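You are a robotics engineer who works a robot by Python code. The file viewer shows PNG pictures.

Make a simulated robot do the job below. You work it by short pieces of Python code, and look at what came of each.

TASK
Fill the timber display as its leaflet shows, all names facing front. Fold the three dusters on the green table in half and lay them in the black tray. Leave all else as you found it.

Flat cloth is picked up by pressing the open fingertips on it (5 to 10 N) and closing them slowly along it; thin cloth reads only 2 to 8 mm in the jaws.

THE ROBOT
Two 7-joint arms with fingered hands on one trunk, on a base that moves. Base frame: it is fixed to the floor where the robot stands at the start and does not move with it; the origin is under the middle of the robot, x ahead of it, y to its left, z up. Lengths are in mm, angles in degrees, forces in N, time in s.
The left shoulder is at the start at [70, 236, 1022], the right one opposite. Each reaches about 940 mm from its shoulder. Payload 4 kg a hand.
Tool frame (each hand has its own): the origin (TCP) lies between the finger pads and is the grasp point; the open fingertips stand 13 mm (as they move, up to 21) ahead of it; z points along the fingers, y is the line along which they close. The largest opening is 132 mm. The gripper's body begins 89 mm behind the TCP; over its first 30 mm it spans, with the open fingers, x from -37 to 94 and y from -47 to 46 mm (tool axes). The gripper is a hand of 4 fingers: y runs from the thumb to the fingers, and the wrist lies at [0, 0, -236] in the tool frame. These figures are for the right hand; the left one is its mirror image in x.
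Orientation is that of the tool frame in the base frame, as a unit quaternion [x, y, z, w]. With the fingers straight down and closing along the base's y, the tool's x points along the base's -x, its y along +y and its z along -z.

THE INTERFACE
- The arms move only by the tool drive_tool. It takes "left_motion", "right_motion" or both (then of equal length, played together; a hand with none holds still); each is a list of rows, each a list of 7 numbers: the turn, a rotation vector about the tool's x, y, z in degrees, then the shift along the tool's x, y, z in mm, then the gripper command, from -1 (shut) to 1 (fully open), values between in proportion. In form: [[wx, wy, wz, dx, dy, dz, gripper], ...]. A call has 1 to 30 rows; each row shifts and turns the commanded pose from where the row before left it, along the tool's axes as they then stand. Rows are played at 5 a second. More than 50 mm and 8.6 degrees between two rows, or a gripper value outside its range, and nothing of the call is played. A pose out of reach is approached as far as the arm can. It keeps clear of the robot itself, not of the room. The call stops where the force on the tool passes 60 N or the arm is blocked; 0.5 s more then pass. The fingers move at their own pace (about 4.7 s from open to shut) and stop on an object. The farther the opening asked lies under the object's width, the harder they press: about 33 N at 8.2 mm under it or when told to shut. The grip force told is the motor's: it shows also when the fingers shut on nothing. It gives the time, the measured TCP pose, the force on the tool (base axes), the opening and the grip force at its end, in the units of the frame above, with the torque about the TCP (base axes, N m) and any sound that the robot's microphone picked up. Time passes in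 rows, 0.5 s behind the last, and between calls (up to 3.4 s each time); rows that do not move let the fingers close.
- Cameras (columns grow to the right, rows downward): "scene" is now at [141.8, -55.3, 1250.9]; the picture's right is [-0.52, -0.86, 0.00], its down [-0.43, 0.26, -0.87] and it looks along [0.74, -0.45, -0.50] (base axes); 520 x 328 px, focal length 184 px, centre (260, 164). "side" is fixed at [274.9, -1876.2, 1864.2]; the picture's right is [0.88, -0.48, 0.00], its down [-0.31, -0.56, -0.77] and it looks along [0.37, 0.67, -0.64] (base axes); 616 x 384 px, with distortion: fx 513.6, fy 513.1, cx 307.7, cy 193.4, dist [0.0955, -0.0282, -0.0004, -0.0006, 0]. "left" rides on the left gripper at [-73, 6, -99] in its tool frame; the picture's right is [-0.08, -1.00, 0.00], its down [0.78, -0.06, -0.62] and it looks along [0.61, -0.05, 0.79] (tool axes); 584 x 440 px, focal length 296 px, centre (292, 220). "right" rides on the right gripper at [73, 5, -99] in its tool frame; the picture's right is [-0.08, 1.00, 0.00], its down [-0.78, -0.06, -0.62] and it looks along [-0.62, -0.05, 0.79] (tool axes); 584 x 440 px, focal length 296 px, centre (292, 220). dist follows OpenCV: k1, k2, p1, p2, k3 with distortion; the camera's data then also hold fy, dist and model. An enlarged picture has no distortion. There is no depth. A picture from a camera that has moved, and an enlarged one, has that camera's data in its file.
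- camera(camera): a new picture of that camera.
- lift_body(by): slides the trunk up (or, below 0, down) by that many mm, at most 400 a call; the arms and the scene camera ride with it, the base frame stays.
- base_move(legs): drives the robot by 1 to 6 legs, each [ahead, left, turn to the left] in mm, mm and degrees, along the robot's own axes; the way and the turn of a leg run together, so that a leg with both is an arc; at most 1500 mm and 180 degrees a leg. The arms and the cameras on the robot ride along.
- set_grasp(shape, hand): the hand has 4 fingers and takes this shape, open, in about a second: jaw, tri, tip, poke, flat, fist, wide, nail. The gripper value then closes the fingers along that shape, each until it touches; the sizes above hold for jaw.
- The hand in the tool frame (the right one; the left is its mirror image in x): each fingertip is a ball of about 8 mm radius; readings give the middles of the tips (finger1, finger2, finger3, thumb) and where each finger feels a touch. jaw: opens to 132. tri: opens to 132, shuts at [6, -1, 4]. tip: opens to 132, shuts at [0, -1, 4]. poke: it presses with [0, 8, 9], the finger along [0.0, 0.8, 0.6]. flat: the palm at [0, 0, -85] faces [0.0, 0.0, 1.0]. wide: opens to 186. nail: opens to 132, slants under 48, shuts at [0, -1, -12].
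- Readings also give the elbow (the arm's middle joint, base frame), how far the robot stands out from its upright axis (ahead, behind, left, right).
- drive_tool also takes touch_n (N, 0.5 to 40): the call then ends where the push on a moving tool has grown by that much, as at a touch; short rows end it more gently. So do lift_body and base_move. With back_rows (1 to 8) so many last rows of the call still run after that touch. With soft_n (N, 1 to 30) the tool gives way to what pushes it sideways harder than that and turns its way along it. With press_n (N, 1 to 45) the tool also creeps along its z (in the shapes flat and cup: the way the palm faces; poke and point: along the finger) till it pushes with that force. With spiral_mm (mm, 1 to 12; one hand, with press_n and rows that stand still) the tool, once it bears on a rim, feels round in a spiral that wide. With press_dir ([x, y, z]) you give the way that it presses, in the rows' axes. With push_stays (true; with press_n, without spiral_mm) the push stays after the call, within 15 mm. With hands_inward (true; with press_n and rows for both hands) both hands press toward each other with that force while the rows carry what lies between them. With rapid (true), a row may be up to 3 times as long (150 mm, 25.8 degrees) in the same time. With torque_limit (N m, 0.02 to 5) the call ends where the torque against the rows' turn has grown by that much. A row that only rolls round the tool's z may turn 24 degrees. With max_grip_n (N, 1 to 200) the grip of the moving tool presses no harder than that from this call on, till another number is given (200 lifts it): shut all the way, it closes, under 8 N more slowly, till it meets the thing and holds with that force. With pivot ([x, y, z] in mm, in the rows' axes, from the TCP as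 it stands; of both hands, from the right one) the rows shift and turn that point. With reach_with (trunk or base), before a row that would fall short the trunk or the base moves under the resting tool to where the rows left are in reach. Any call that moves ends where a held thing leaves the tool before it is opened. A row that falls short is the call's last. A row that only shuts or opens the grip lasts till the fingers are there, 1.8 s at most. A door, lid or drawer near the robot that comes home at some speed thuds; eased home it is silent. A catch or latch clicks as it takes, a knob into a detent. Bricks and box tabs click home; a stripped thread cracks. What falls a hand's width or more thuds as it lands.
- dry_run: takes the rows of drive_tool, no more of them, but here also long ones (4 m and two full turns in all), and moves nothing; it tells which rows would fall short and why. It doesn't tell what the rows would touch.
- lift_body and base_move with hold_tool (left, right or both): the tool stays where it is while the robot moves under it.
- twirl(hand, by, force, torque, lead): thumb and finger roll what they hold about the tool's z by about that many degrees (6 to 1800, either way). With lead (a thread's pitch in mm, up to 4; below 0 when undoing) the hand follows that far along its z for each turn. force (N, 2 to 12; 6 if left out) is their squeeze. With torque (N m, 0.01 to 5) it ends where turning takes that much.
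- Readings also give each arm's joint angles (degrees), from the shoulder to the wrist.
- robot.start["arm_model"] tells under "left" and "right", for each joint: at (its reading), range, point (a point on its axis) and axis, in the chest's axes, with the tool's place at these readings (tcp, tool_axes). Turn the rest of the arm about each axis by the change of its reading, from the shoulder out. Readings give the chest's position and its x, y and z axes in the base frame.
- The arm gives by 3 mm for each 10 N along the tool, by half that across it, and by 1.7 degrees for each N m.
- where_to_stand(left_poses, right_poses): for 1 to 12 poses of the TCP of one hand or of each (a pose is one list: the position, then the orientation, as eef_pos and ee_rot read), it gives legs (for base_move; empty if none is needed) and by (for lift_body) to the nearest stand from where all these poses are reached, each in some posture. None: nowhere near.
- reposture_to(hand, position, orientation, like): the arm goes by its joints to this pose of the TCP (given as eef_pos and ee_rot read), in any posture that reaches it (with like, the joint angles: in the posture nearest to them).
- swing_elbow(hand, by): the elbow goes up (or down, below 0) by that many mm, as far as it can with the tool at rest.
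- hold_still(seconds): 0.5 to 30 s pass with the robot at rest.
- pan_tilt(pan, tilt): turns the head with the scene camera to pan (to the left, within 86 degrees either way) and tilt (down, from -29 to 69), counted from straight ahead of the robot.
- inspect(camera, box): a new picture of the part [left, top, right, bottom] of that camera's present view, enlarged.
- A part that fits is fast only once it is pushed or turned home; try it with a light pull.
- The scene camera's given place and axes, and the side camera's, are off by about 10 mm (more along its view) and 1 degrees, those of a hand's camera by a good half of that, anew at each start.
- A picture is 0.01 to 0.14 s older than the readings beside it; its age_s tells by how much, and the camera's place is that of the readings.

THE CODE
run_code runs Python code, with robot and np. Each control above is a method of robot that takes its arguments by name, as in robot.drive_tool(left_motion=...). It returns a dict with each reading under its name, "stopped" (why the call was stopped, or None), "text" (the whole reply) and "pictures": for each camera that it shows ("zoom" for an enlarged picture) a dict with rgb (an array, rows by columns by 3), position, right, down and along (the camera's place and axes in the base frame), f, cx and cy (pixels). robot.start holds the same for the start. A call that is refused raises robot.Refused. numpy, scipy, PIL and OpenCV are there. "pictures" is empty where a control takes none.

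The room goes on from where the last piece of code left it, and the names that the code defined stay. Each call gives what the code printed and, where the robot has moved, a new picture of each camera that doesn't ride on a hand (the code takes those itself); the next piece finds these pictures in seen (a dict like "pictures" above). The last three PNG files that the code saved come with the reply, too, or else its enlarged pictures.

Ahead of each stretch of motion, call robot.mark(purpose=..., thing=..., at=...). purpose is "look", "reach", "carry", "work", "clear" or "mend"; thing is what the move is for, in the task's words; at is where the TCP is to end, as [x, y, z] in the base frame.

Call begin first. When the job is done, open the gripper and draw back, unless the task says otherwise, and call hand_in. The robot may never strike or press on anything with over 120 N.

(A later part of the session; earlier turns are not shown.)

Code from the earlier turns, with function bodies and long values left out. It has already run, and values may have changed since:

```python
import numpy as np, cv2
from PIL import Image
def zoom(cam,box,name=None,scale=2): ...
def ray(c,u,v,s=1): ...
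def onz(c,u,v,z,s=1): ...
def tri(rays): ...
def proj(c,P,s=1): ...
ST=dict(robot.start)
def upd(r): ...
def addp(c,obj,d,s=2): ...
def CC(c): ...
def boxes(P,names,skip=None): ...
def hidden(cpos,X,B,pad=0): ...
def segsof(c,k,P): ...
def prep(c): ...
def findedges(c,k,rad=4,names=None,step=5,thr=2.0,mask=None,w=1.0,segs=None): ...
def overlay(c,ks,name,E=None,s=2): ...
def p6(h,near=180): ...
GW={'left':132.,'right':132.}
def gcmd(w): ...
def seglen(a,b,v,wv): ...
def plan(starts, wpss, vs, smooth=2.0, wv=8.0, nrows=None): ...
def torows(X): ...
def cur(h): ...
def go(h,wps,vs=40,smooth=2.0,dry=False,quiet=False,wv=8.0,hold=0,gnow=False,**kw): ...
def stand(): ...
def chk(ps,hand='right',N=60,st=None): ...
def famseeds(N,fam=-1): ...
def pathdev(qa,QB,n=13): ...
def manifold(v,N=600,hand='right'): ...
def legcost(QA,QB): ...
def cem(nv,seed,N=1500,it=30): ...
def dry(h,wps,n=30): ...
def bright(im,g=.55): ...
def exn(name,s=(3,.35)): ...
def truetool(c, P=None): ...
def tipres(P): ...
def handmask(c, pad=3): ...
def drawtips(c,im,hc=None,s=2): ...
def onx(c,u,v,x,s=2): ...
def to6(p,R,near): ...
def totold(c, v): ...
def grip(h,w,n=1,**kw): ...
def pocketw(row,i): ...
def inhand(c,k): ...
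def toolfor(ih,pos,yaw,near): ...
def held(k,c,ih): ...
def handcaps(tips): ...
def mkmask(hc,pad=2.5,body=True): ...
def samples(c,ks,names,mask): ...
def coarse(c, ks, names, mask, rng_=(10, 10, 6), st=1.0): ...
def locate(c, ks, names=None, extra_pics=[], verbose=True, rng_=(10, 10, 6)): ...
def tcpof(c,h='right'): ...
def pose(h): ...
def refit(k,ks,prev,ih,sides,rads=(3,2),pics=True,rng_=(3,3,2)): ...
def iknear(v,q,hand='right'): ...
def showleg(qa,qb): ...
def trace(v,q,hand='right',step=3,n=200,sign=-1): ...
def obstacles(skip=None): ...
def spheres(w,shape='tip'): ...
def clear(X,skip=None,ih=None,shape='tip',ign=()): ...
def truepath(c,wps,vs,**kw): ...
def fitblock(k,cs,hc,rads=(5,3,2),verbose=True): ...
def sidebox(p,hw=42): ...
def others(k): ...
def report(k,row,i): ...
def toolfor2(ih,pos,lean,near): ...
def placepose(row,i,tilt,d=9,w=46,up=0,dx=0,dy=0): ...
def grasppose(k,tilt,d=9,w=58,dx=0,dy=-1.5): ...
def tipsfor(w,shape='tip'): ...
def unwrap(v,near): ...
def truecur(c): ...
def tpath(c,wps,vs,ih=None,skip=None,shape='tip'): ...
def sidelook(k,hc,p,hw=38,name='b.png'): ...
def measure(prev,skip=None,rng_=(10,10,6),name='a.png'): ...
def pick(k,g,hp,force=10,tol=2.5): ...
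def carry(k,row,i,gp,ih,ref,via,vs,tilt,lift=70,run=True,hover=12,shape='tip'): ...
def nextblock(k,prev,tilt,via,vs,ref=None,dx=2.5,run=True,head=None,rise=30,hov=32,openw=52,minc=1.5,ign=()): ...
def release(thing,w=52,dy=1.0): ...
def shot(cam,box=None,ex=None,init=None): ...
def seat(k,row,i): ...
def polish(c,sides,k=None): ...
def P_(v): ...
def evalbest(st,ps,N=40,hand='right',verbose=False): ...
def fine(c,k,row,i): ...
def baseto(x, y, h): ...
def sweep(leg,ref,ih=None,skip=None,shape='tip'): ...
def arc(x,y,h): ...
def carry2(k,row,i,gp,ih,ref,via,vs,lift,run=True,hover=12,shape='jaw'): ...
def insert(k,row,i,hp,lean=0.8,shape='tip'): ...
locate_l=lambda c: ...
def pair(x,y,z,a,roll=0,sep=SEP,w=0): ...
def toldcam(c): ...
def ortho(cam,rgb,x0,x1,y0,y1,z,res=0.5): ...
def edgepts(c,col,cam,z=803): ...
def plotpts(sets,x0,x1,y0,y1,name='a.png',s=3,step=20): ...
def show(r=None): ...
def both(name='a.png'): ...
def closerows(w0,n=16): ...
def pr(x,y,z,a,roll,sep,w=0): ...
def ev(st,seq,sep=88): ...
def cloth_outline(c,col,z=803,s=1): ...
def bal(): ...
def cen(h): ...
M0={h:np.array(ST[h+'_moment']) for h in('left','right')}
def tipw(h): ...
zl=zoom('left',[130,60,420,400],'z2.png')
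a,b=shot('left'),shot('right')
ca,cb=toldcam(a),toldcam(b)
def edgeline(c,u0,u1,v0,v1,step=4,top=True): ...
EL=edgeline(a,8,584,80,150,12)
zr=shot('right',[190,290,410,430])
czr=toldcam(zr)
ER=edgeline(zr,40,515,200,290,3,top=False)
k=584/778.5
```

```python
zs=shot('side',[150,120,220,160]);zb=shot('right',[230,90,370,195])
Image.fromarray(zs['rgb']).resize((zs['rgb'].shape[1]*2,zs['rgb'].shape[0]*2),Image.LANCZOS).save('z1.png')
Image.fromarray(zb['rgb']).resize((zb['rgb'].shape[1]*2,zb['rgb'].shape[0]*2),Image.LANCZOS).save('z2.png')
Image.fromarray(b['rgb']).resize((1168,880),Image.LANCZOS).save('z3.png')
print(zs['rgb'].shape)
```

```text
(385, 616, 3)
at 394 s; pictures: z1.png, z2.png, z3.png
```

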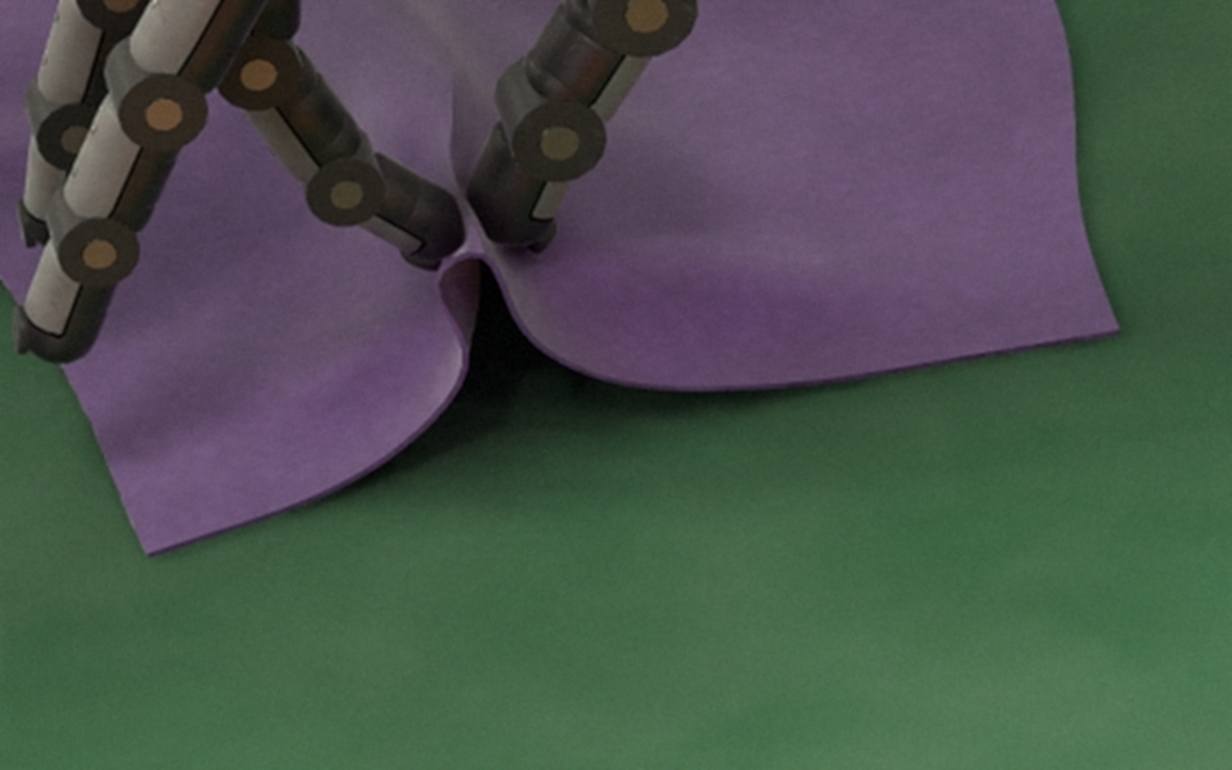

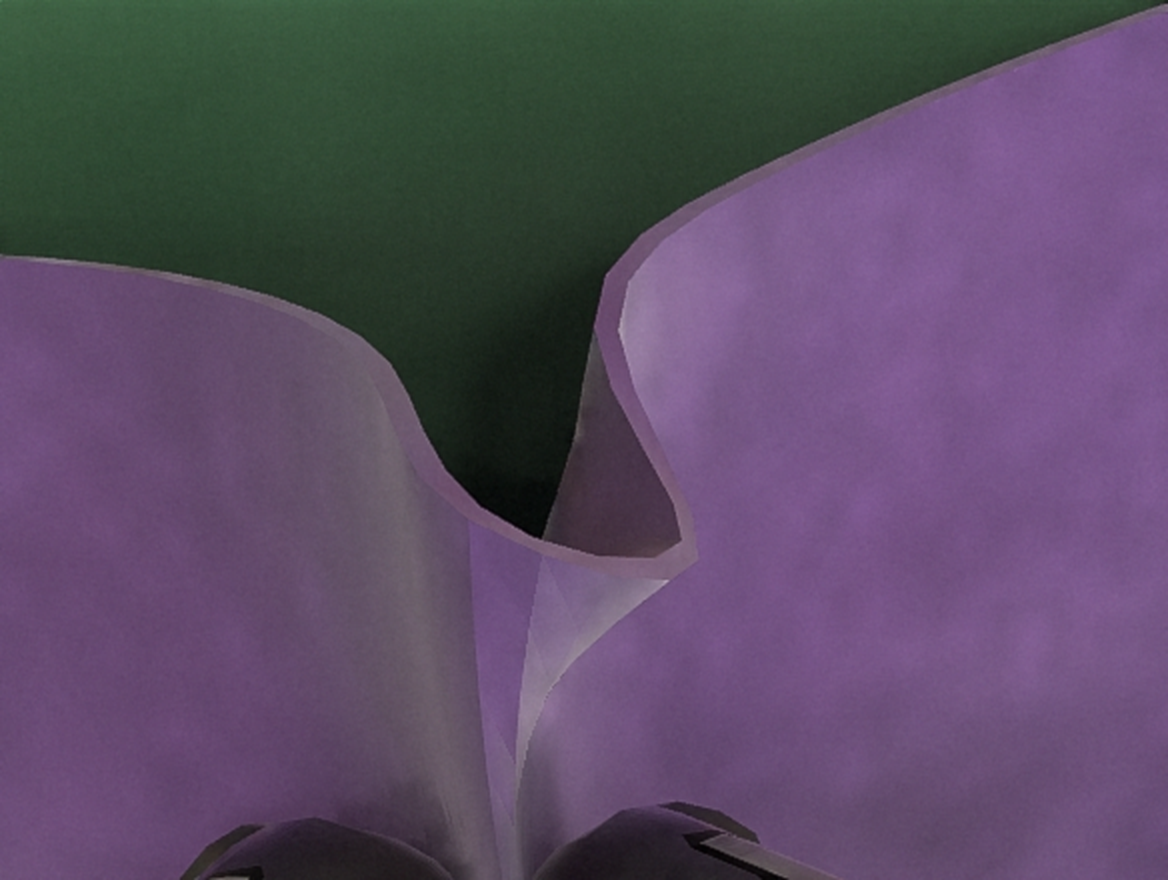

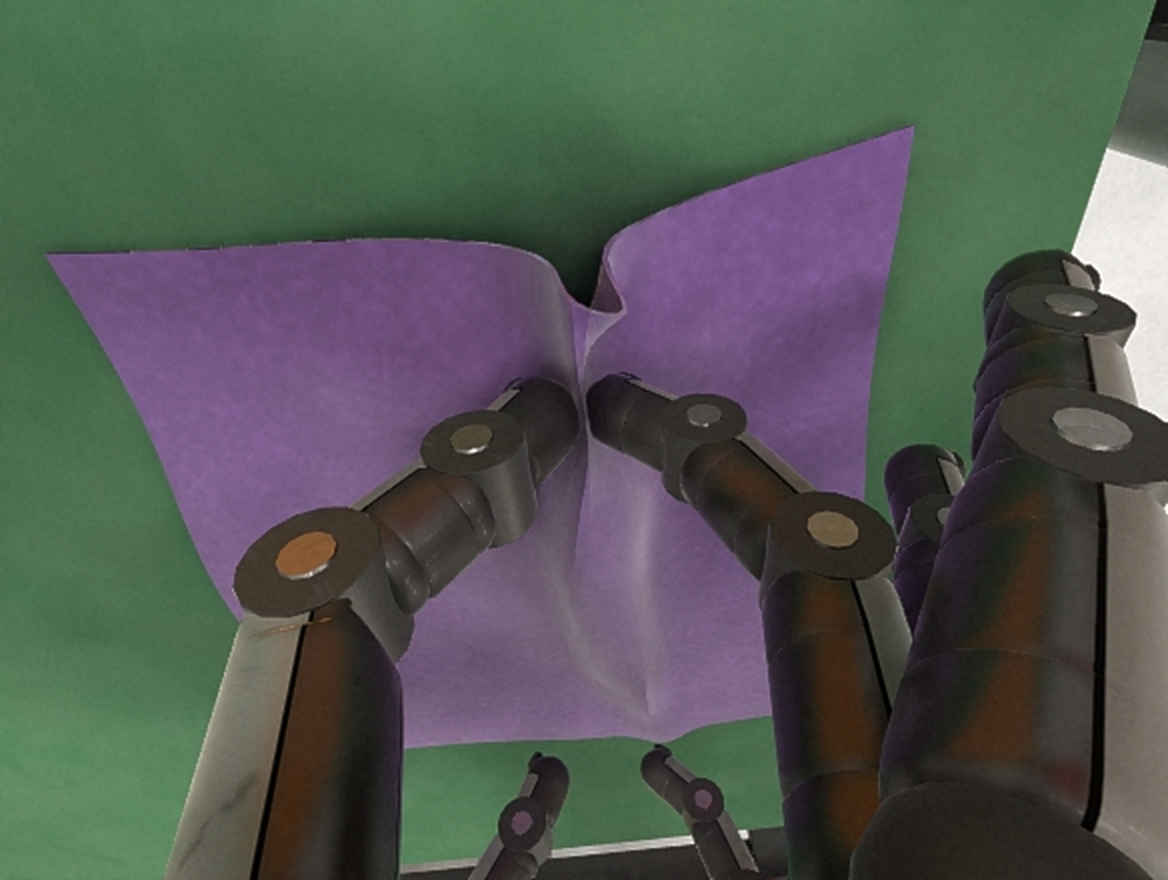

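```python
Pa=edgepts(a,'purple',ca,804);Pb=edgepts(b,'purple',cb,804)
zs=shot('side',[125,85,245,160]);cs_=CC(zs)
Ps=edgepts(zs,'purple',cs_,804)
plotpts([(Pa,(255,0,0),1),(Pb,(0,0,255),1),(Ps+np.array([3,0,0]),(0,160,0),1),(tipw('left'),(0,0,0),6),(tipw('right'),(0,0,0),6)],500,830,-340,0,'a.png',s=2.6)
print(tipw('left'),tipw('right'))
print(M0, ST['left_moment'], ST['left_ft_force'])
```

```text
[[638.8 -63.9 833.5]
 [686.1 -68.8 835.2]] [[ 617.8 -253.6  839.1]
 [ 634.7 -256.3  840.9]]
{'left': array([-0.1,  0. , -0. ]), 'right': array([ 0.1, -0.2,  0. ])} [0.0, 0.02, -0.01] [0.2, 0.0, 0.1]
at 394 s; pictures: a.png
```

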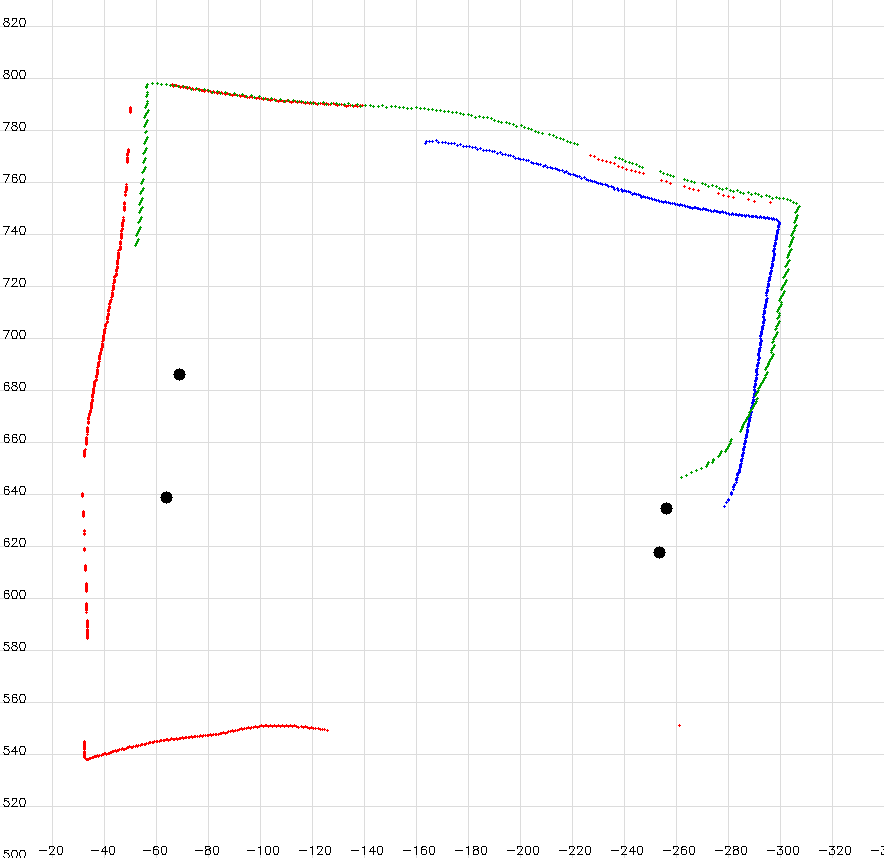

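```python
import linecache
keys=sorted([k_ for k_ in linecache.cache if k_.startswith('code')],key=lambda s:int(s[4:]))
robot.mark(purpose='reach',thing='purple duster',at=[650,-65,815])
Lg=np.array([650.5,-65,820,264.5,0,-0.7,44.])
r=go('left',[Lg+[1,0,12,0,0,0,0],Lg],[8,8],smooth=1,gnow=True,hold=1)
show(r);M0['left']=np.array(ST['left_moment']);print(tipw('left'))
both();zoom('right',[190,290,410,430],'z1.png')
```

```text
left t 395.1 rows 5 stop: None | at [651.  -64.8 819.1 264.2  -0.2  -0.7] err [ 0.5  0.2 -0.9 -0.3 -0.2 -0. ] F [0.3, 0.4, 0.3] w 43.8 gf 0.1 q [  51.   59. -123.  118.  -31.  -44.  -50.]
left t 395.1 [651.  -64.8 819.1 264.2  -0.2  -0.7  44. ] F [0.3, 0.4, 0.3] M [-0.06, 0.05, 0.0] w 43.8 gf 0.1 tips [[-23.0, 102.7, -11.3], [-0.1, 29.7, 5.0], [23.1, 100.9, -10.1], [-0.2, -32.5, 3.8]] q [  51.   59. -123.  118.  -31.  -44.  -50.]
right t 395.1 [ 626.5 -254.4  845.4  263.9   -0.2   -2.1    0. ] F [-0.5, 0.0, -0.6] M [0.01, -0.11, 0.0] w 0.0 gf 7.0 tips [[22.8, 84.8, 0.5], [0.0, 8.1, 6.8], [-24.0, 77.9, 4.0], [0.8, -8.9, 4.4]] q [  55.  -10. -118.   93.  -70.  -34.   15.]
stopped None []
[[621.7 -60.9 814.7]
 [683.6 -67.1 815.2]]
at 395 s; pictures: scene, side, a.png, z1.png
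```

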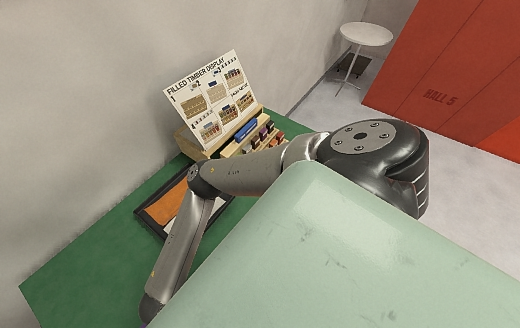

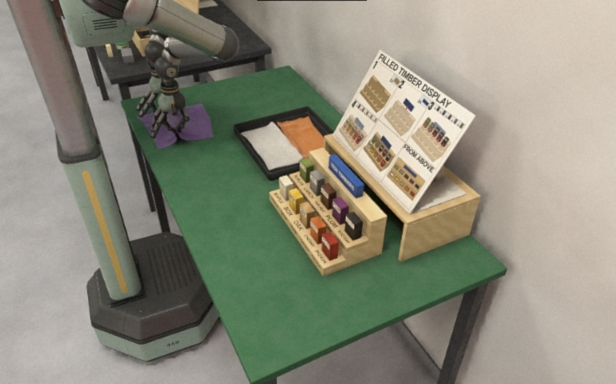

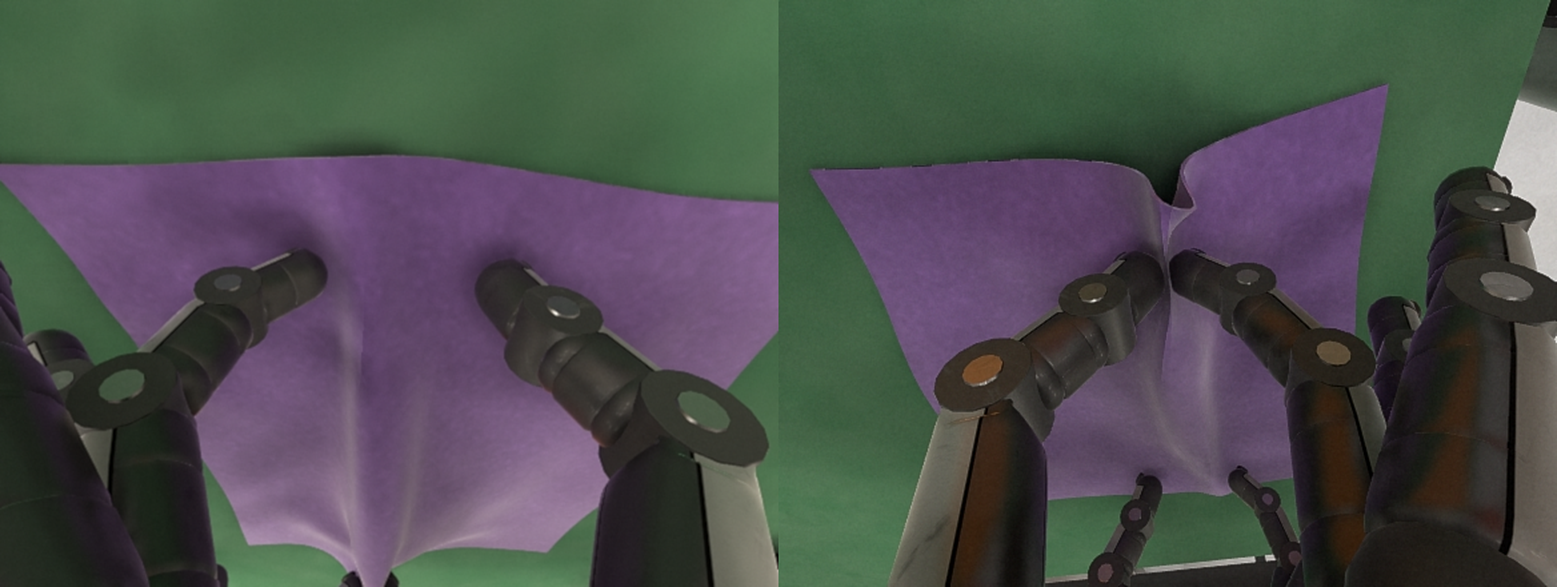

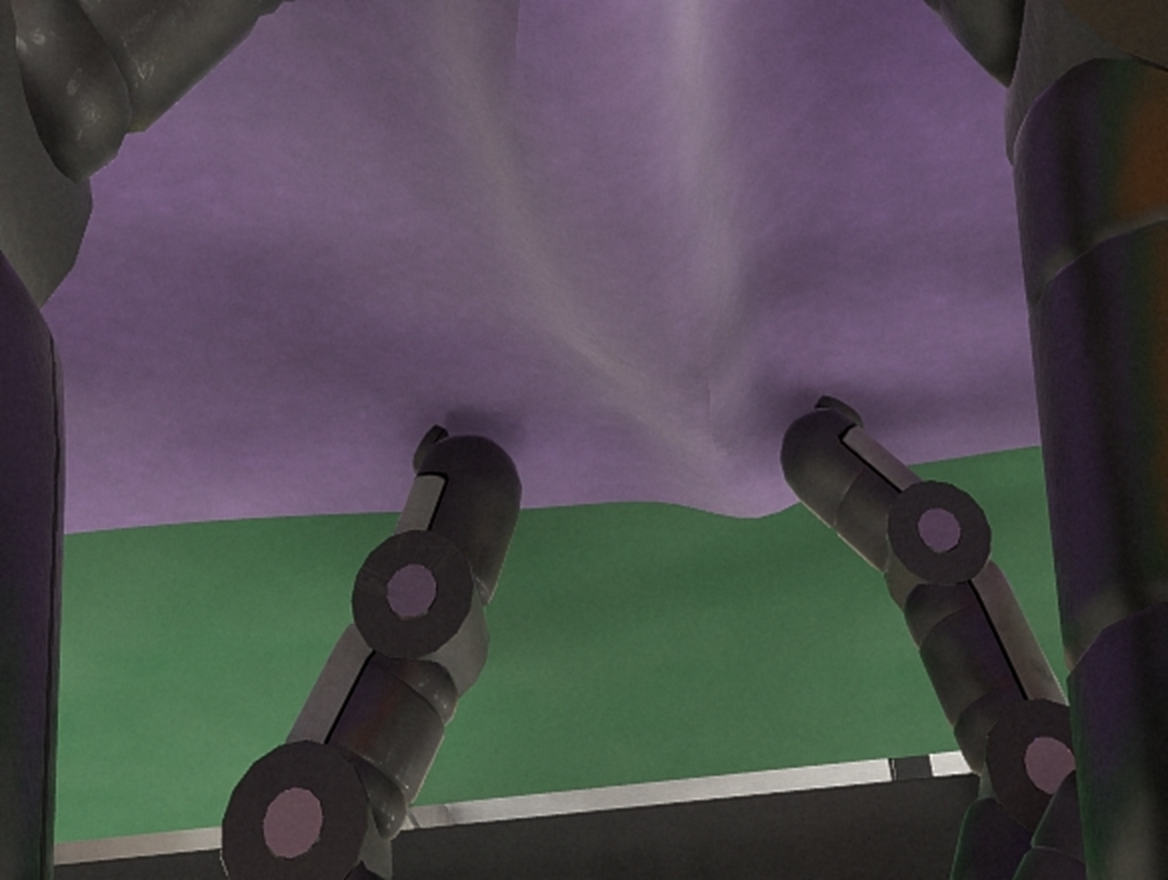

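```python
robot.mark(purpose='work',thing='purple duster',at=[651,-65,814])
g=gcmd(44)
r=upd(robot.drive_tool(left_motion=[[0,0,0,0,0,2.0,g]]+[[0,0,0,0,0,0,g]]*4,press_n=8,max_grip_n=7))
show(r);bal();print(tipw('left'))
both();zoom('right',[190,290,410,430],'z1.png')
```

```text
left t 396.4 [651.1 -65.  815.7 264.3   0.2  -0.6  44. ] F [1.3, 2.3, 9.5] M [0.01, -0.04, -0.01] w 44.7 gf 0.1 tips [[-23.0, 102.7, -11.3], [0.4, 28.9, 5.3], [23.1, 100.9, -10.1], [0.0, -32.0, 3.2]] q [  51.   59. -123.  117.  -31.  -44.  -50.]
right t 396.4 [ 626.5 -254.5  845.2  263.9   -0.2   -2.1    0. ] F [-0.6, 0.2, -0.7] M [-0.03, -0.12, 0.0] w 0.0 gf 7.1 tips [[22.8, 84.8, 0.5], [0.0, 8.1, 6.8], [-24.0, 77.9, 4.0], [0.8, -8.9, 4.4]] q [  55.  -10. -118.   93.  -70.  -34.   15.]
stopped None []
left z 815.6 Fz 9.5 centre toward thumb (mm) 7.8
right z 845.2 Fz -0.7 centre toward thumb (mm) -85.6
[[622.6 -61.6 810.5]
 [683.2 -67.3 812.1]]
at 396 s; pictures: scene, side, a.png, z1.png
```

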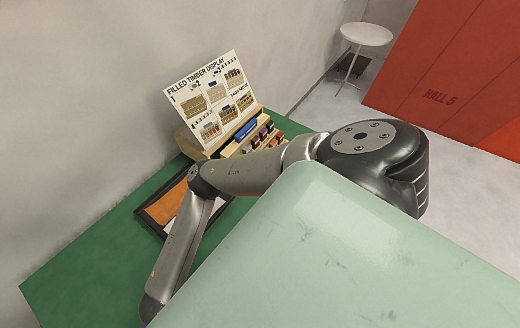

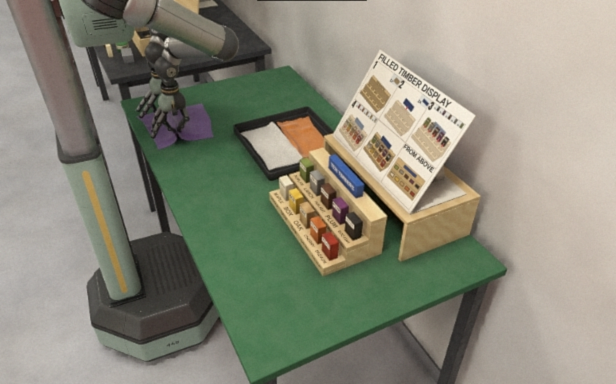

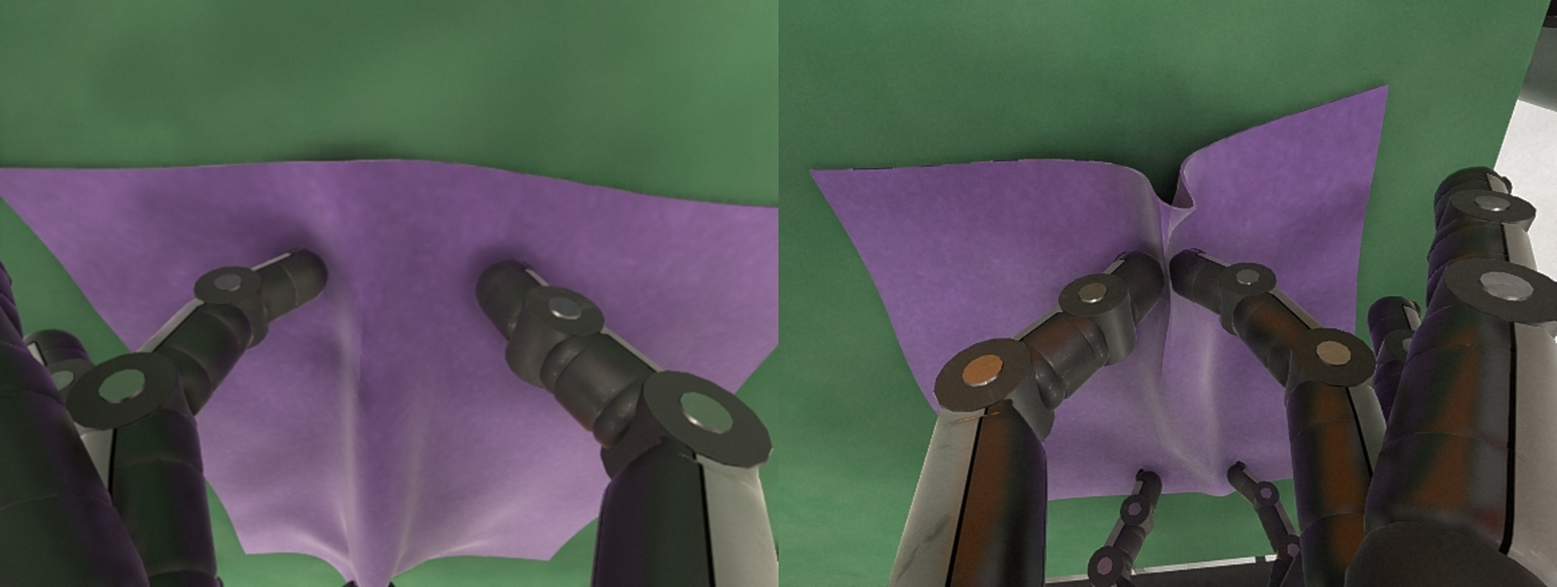

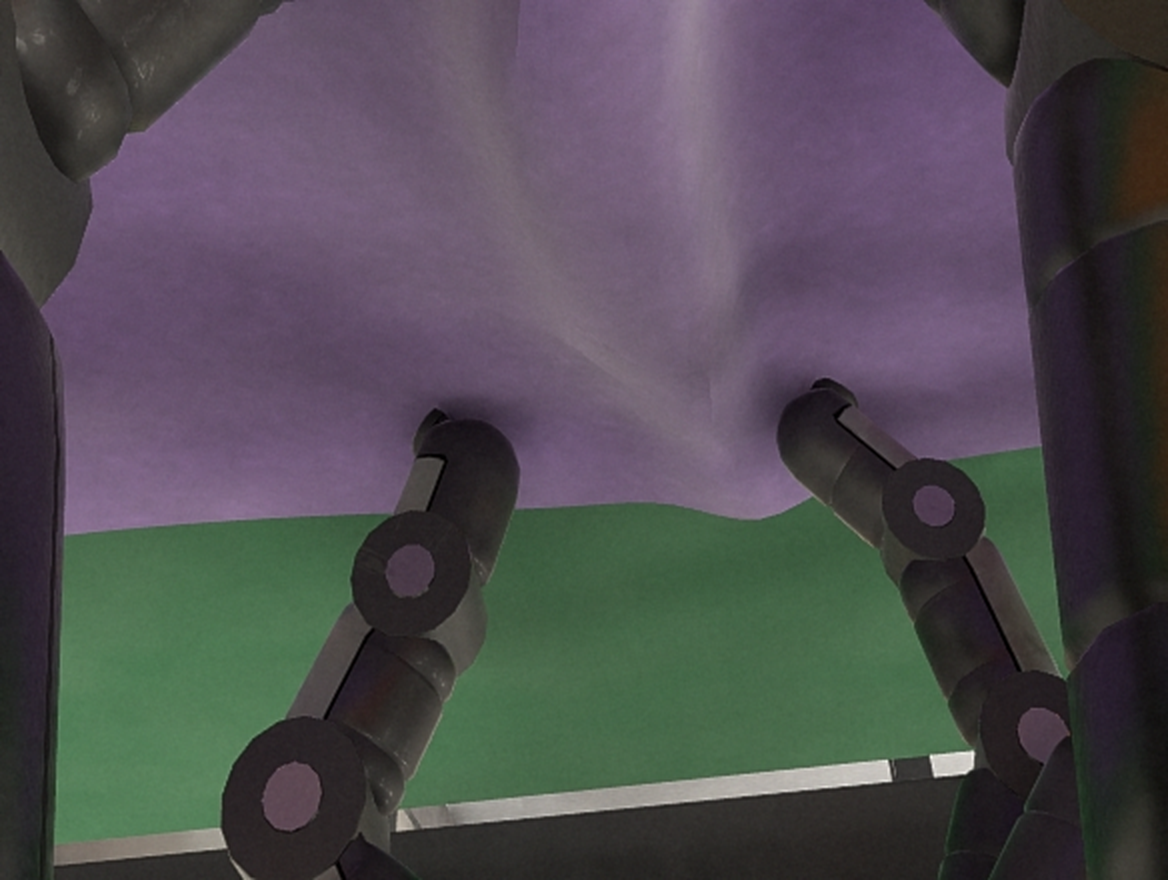

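```python
r=upd(robot.drive_tool(left_motion=[[0,0,0,0,0,0,-1]]*2,press_n=9,max_grip_n=7));GW['left']=0
show(r);bal();print(tipw('left'))
both();zoom('right',[190,290,410,430],'z1.png');zoom('left',[222,110,362,240],'z2.png')
```

```text
left t 398.5 [652.8 -66.  814.5 264.4   0.1  -0.4   0. ] F [2.5, 0.0, 3.9] M [-0.07, -0.09, 0.01] w 26.7 gf 7.2 tips [[-23.2, 88.8, -0.5], [-0.5, 10.4, 2.4], [23.1, 89.0, -1.5], [0.7, -22.7, 1.9]] q [  51.   59. -123.  117.  -30.  -44.  -50.]
right t 398.5 [ 626.7 -254.4  845.4  263.9   -0.2   -2.1    0. ] F [-0.5, 0.1, -0.7] M [0.0, -0.11, 0.0] w 0.0 gf 6.8 tips [[22.8, 84.8, 0.5], [-0.3, 8.0, 5.1], [-24.0, 77.9, 4.0], [0.8, -8.9, 4.4]] q [  55.  -10. -118.   93.  -70.  -34.   15.]
stopped None []
left z 814.8 Fz 3.9 centre toward thumb (mm) 28.2
right z 845.5 Fz -0.7 centre toward thumb (mm) -108.0
[[642.1 -63.6 812.5]
 [674.9 -68.  812.7]]
at 400 s; pictures: scene, side, a.png, z1.png, z2.png
```

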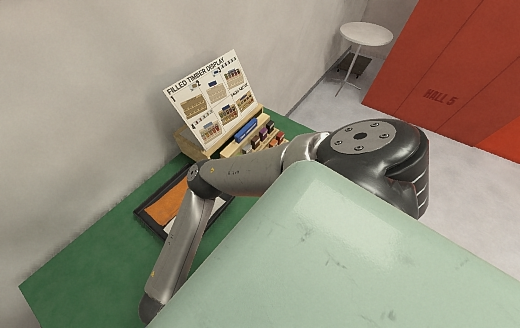

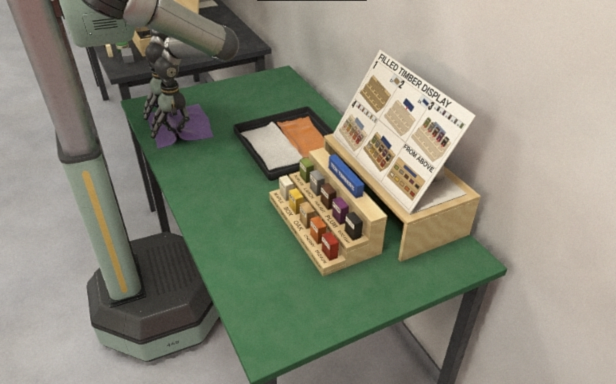

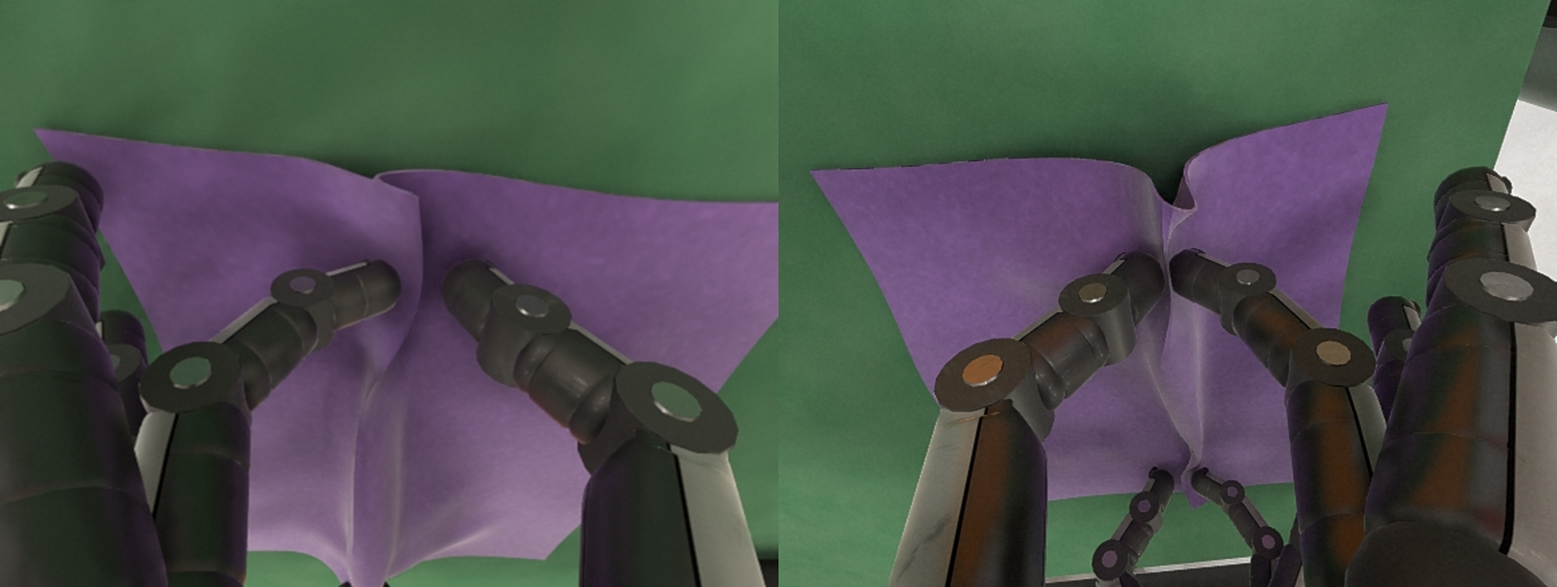

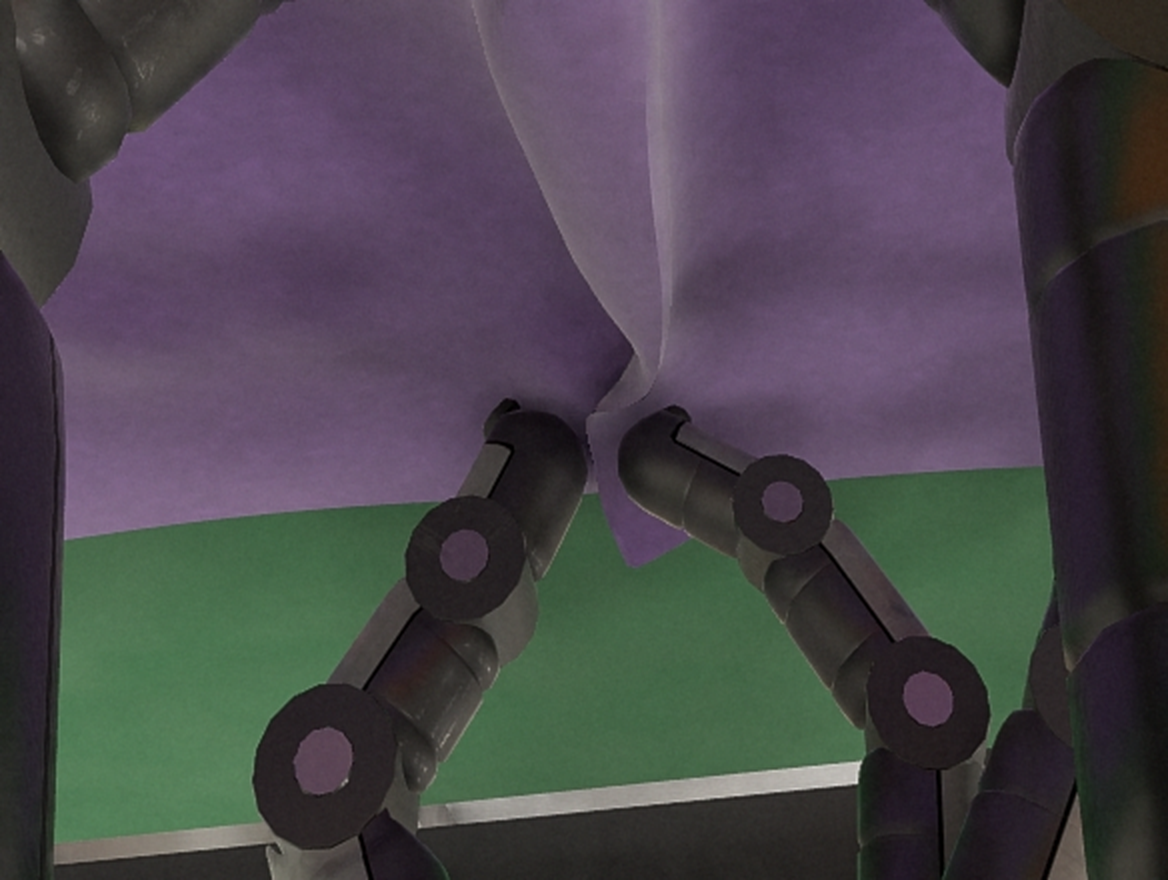

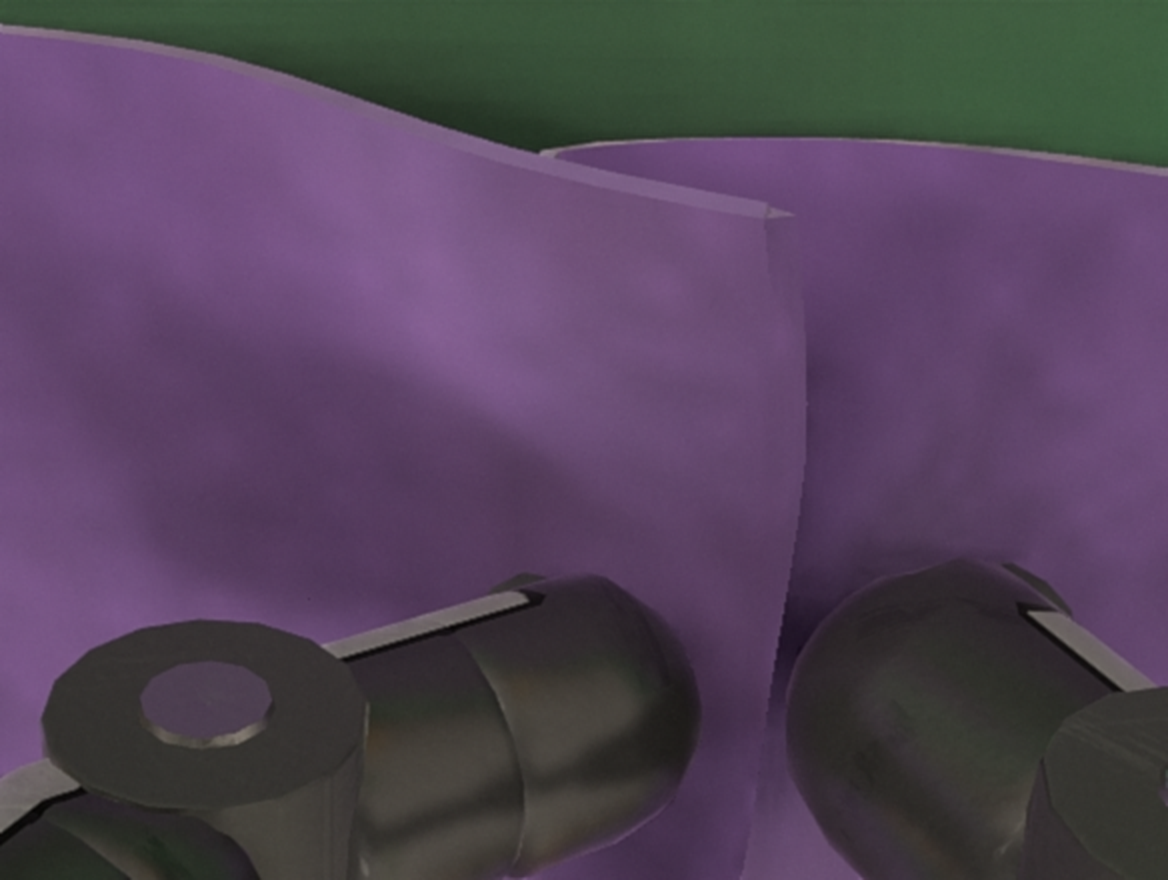

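```python
a=shot('left');print(a['tips'],a['tcp'][0])
zoom('right',[270,330,350,390],'z1.png');zoom('left',[262,170,362,330],'z2.png');zoom('side',[125,85,245,160],'z3.png')
```

```text
[[-23.2  88.8  -0.5]
 [ -0.5  10.4   2.4]
 [ 23.1  89.   -1.5]
 [  0.7 -22.7   1.9]] [653.4 -66.4 815.2]
at 400 s; pictures: z1.png, z2.png, z3.png
```

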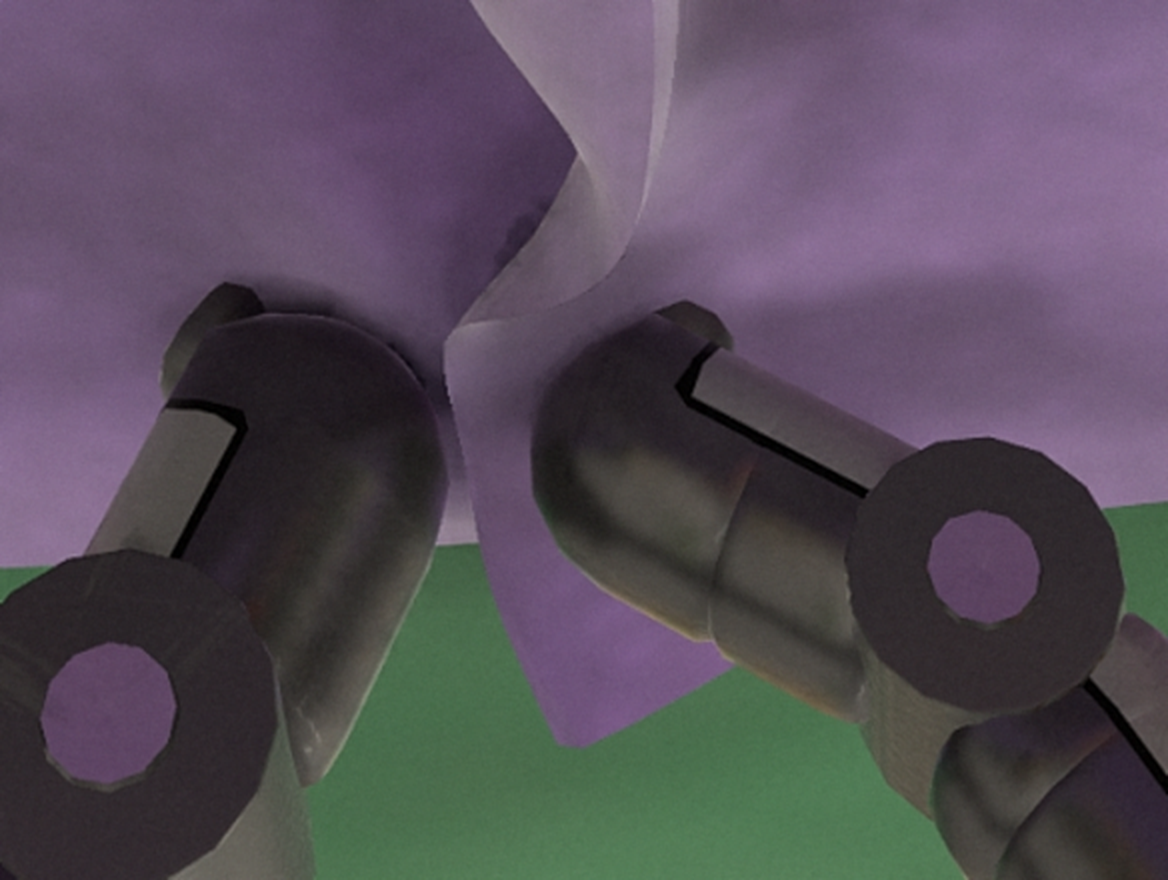

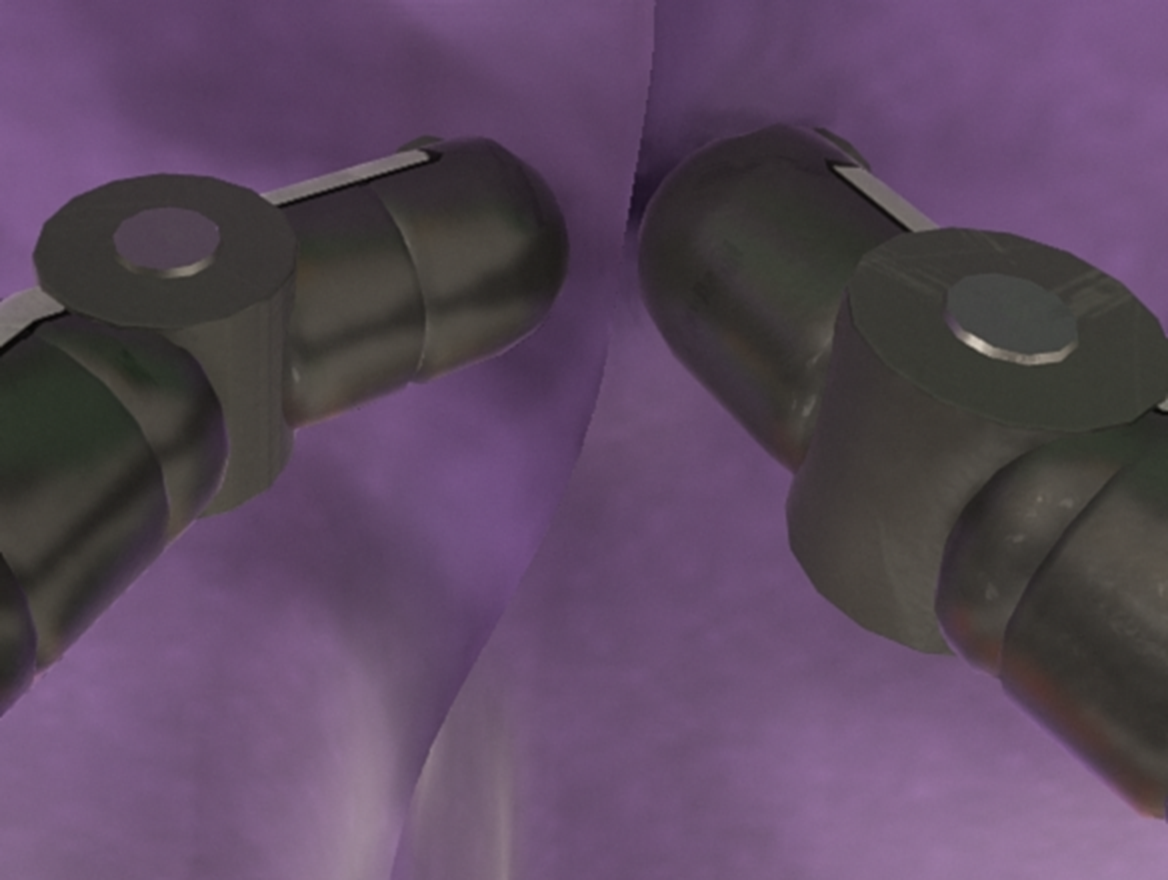

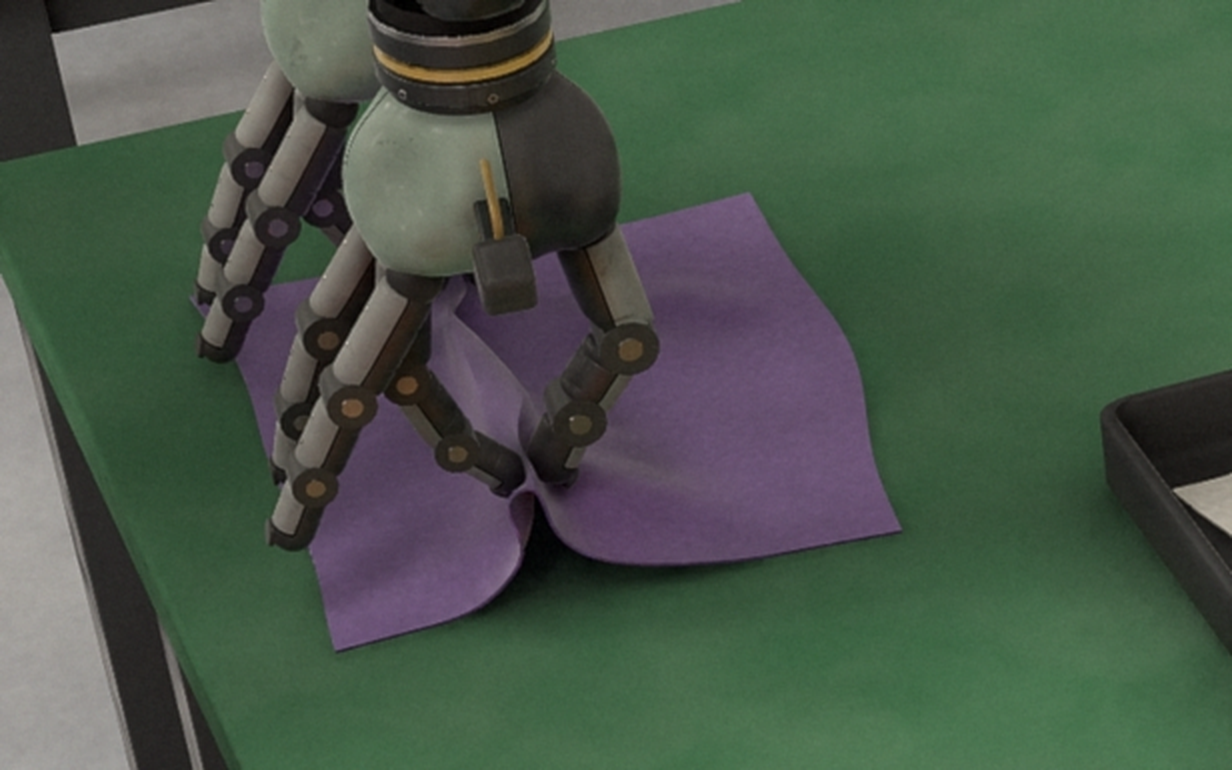

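```python
a,b=shot('left'),shot('right');ca,cb=toldcam(a),toldcam(b)
zr=shot('right',[270,330,350,390]);czr=toldcam(zr)
zl=shot('left',[222,110,362,240]);czl=toldcam(zl)
k=584/778.5
crest,e=tri([ray(czr,570,745,2),ray(czl,780,212,2)]);print('crest at edge',crest,e)
nl=onz(ca,34*k,128*k,804);print('near-left',nl,np.linalg.norm(crest-nl))
print('valley',onz(czl,542,155,805,2))
pts=[onz(ca,u*k,v*k,804) for u,v in [(34,128),(150,143),(260,153),(300,157),(400,171),(500,180),(600,193),(700,202),(775,203)]];print(np.round(pts))
zs=shot('side',[125,85,245,160]);cs_=CC(zs)
print('far-left',onz(cs_,751,194,804,2)+[3,0,0],'before',onz(cs_,784,189,804,2)+[3,0,0])
zl2=shot('left',[262,170,362,330]);czl2=toldcam(zl2)
print('crest at pinch',tri([ray(czr,447,345,2),ray(czl2,612,320,2)]))
print(onz(czl2,630,220,808,2),onz(czl2,630,220,812,2))
Pa=edgepts(a,'purple',ca,804);Pb=edgepts(b,'purple',cb,804);Ps=edgepts(zs,'purple',cs_,804)
plotpts([(Pa,(255,0,0),1),(Pb,(0,0,255),1),(Ps+np.array([3,0,0]),(0,160,0),1),(tipw('left'),(0,0,0),6),(tipw('right'),(0,0,0),6),(crest,(255,0,255),4)],500,830,-340,0,'a.png',s=2.6)
```

```text
crest at edge [655.6 -35.1 818.4] [6.8, 6.8]
near-left [562.8 -23.6 804. ] 94.57655415233967
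valley [650.8 -37.9 805. ]
[[563. -24. 804.]
 [591. -28. 804.]
 [619. -31. 804.]
 [629. -32. 804.]
 [656. -37. 804.]
 [684. -40. 804.]
 [712. -44. 804.]
 [741. -48. 804.]
 [763. -48. 804.]]
far-left [787.  -51.4 804. ] before [799.9 -53.8 804. ]
crest at pinch (array([656.3, -75.6, 812.1]), [6.4, 6.4])
[664.2 -70.3 808. ] [663.8 -67.5 812. ]
at 400 s; pictures: a.png
```

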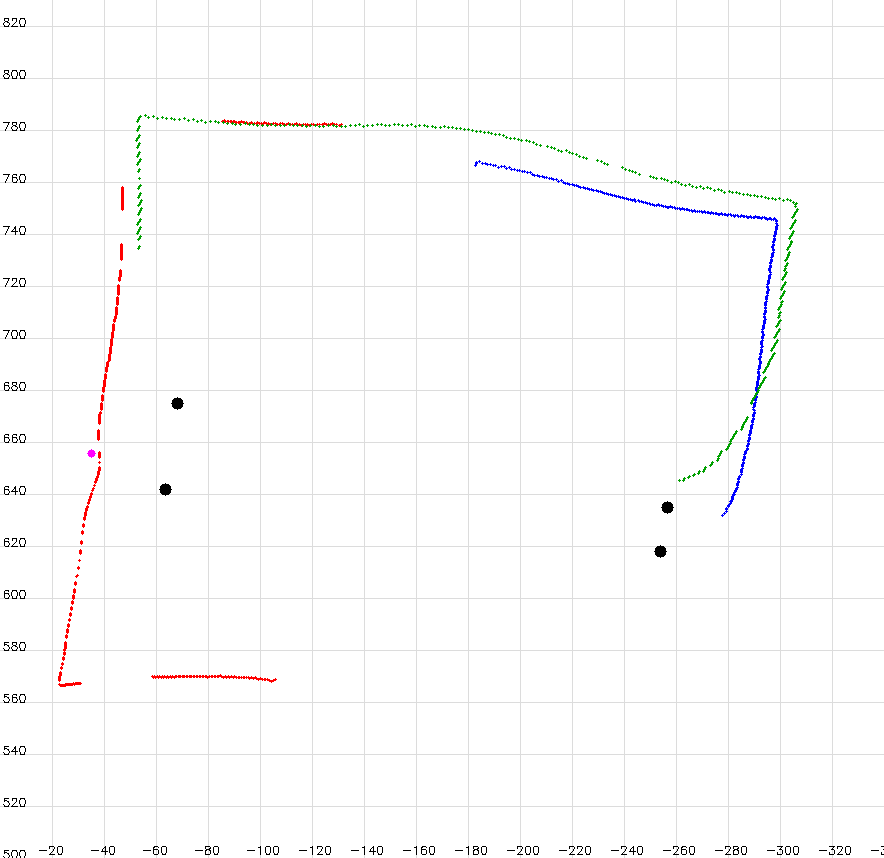

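```python
robot.mark(purpose='mend',thing='purple duster',at=[646,-65,819])
c=cur('left');print(c)
GW['left']=10
A=c.copy();A[2]=820;A[6]=12;A[0]-=1
B=np.array([646.5,-64.5,820,264.4,0,-1.5,30.])
r=go('left',[A,B],[5,5],smooth=1,hold=2)
show(r);print(tipw('left'))
both();zoom('right',[250,320,370,410],'z1.png');zoom('left',[222,110,362,240],'z2.png')
```

```text
[653.4 -66.4 815.2 264.4   0.1  -0.3   0. ]
left t 401.1 rows 6 stop: None | at [644.2 -63.3 817.4 264.4   0.1  -1.5] err [-2.3  1.2 -2.6 -0.   0.1 -0. ] F [0.2, 0.3, 0.1] w 29.9 gf 0.1 q [  51.   59. -123.  118.  -32.  -43.  -50.]
left t 401.1 [644.2 -63.3 817.4 264.4   0.1  -1.5  30. ] F [0.2, 0.3, 0.1] M [-0.04, 0.03, 0.0] w 29.9 gf 0.1 tips [[-22.7, 101.6, -12.5], [0.3, 23.8, 4.6], [23.1, 101.8, -12.1], [-0.5, -25.4, 3.8]] q [  51.   59. -123.  118.  -32.  -43.  -50.]
right t 401.1 [ 626.5 -254.5  845.5  263.9   -0.2   -2.1    0. ] F [-0.6, 0.1, -0.5] M [0.0, -0.12, 0.01] w 0.0 gf 7.2 tips [[22.8, 84.8, 0.5], [-0.3, 8.0, 5.1], [-24.0, 77.9, 4.0], [0.8, -8.9, 4.4]] q [  55.  -10. -118.   93.  -70.  -34.   15.]
stopped None []
[[620.7 -60.5 813.4]
 [669.7 -64.5 813. ]]
at 401 s; pictures: scene, side, a.png, z1.png, z2.png
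```

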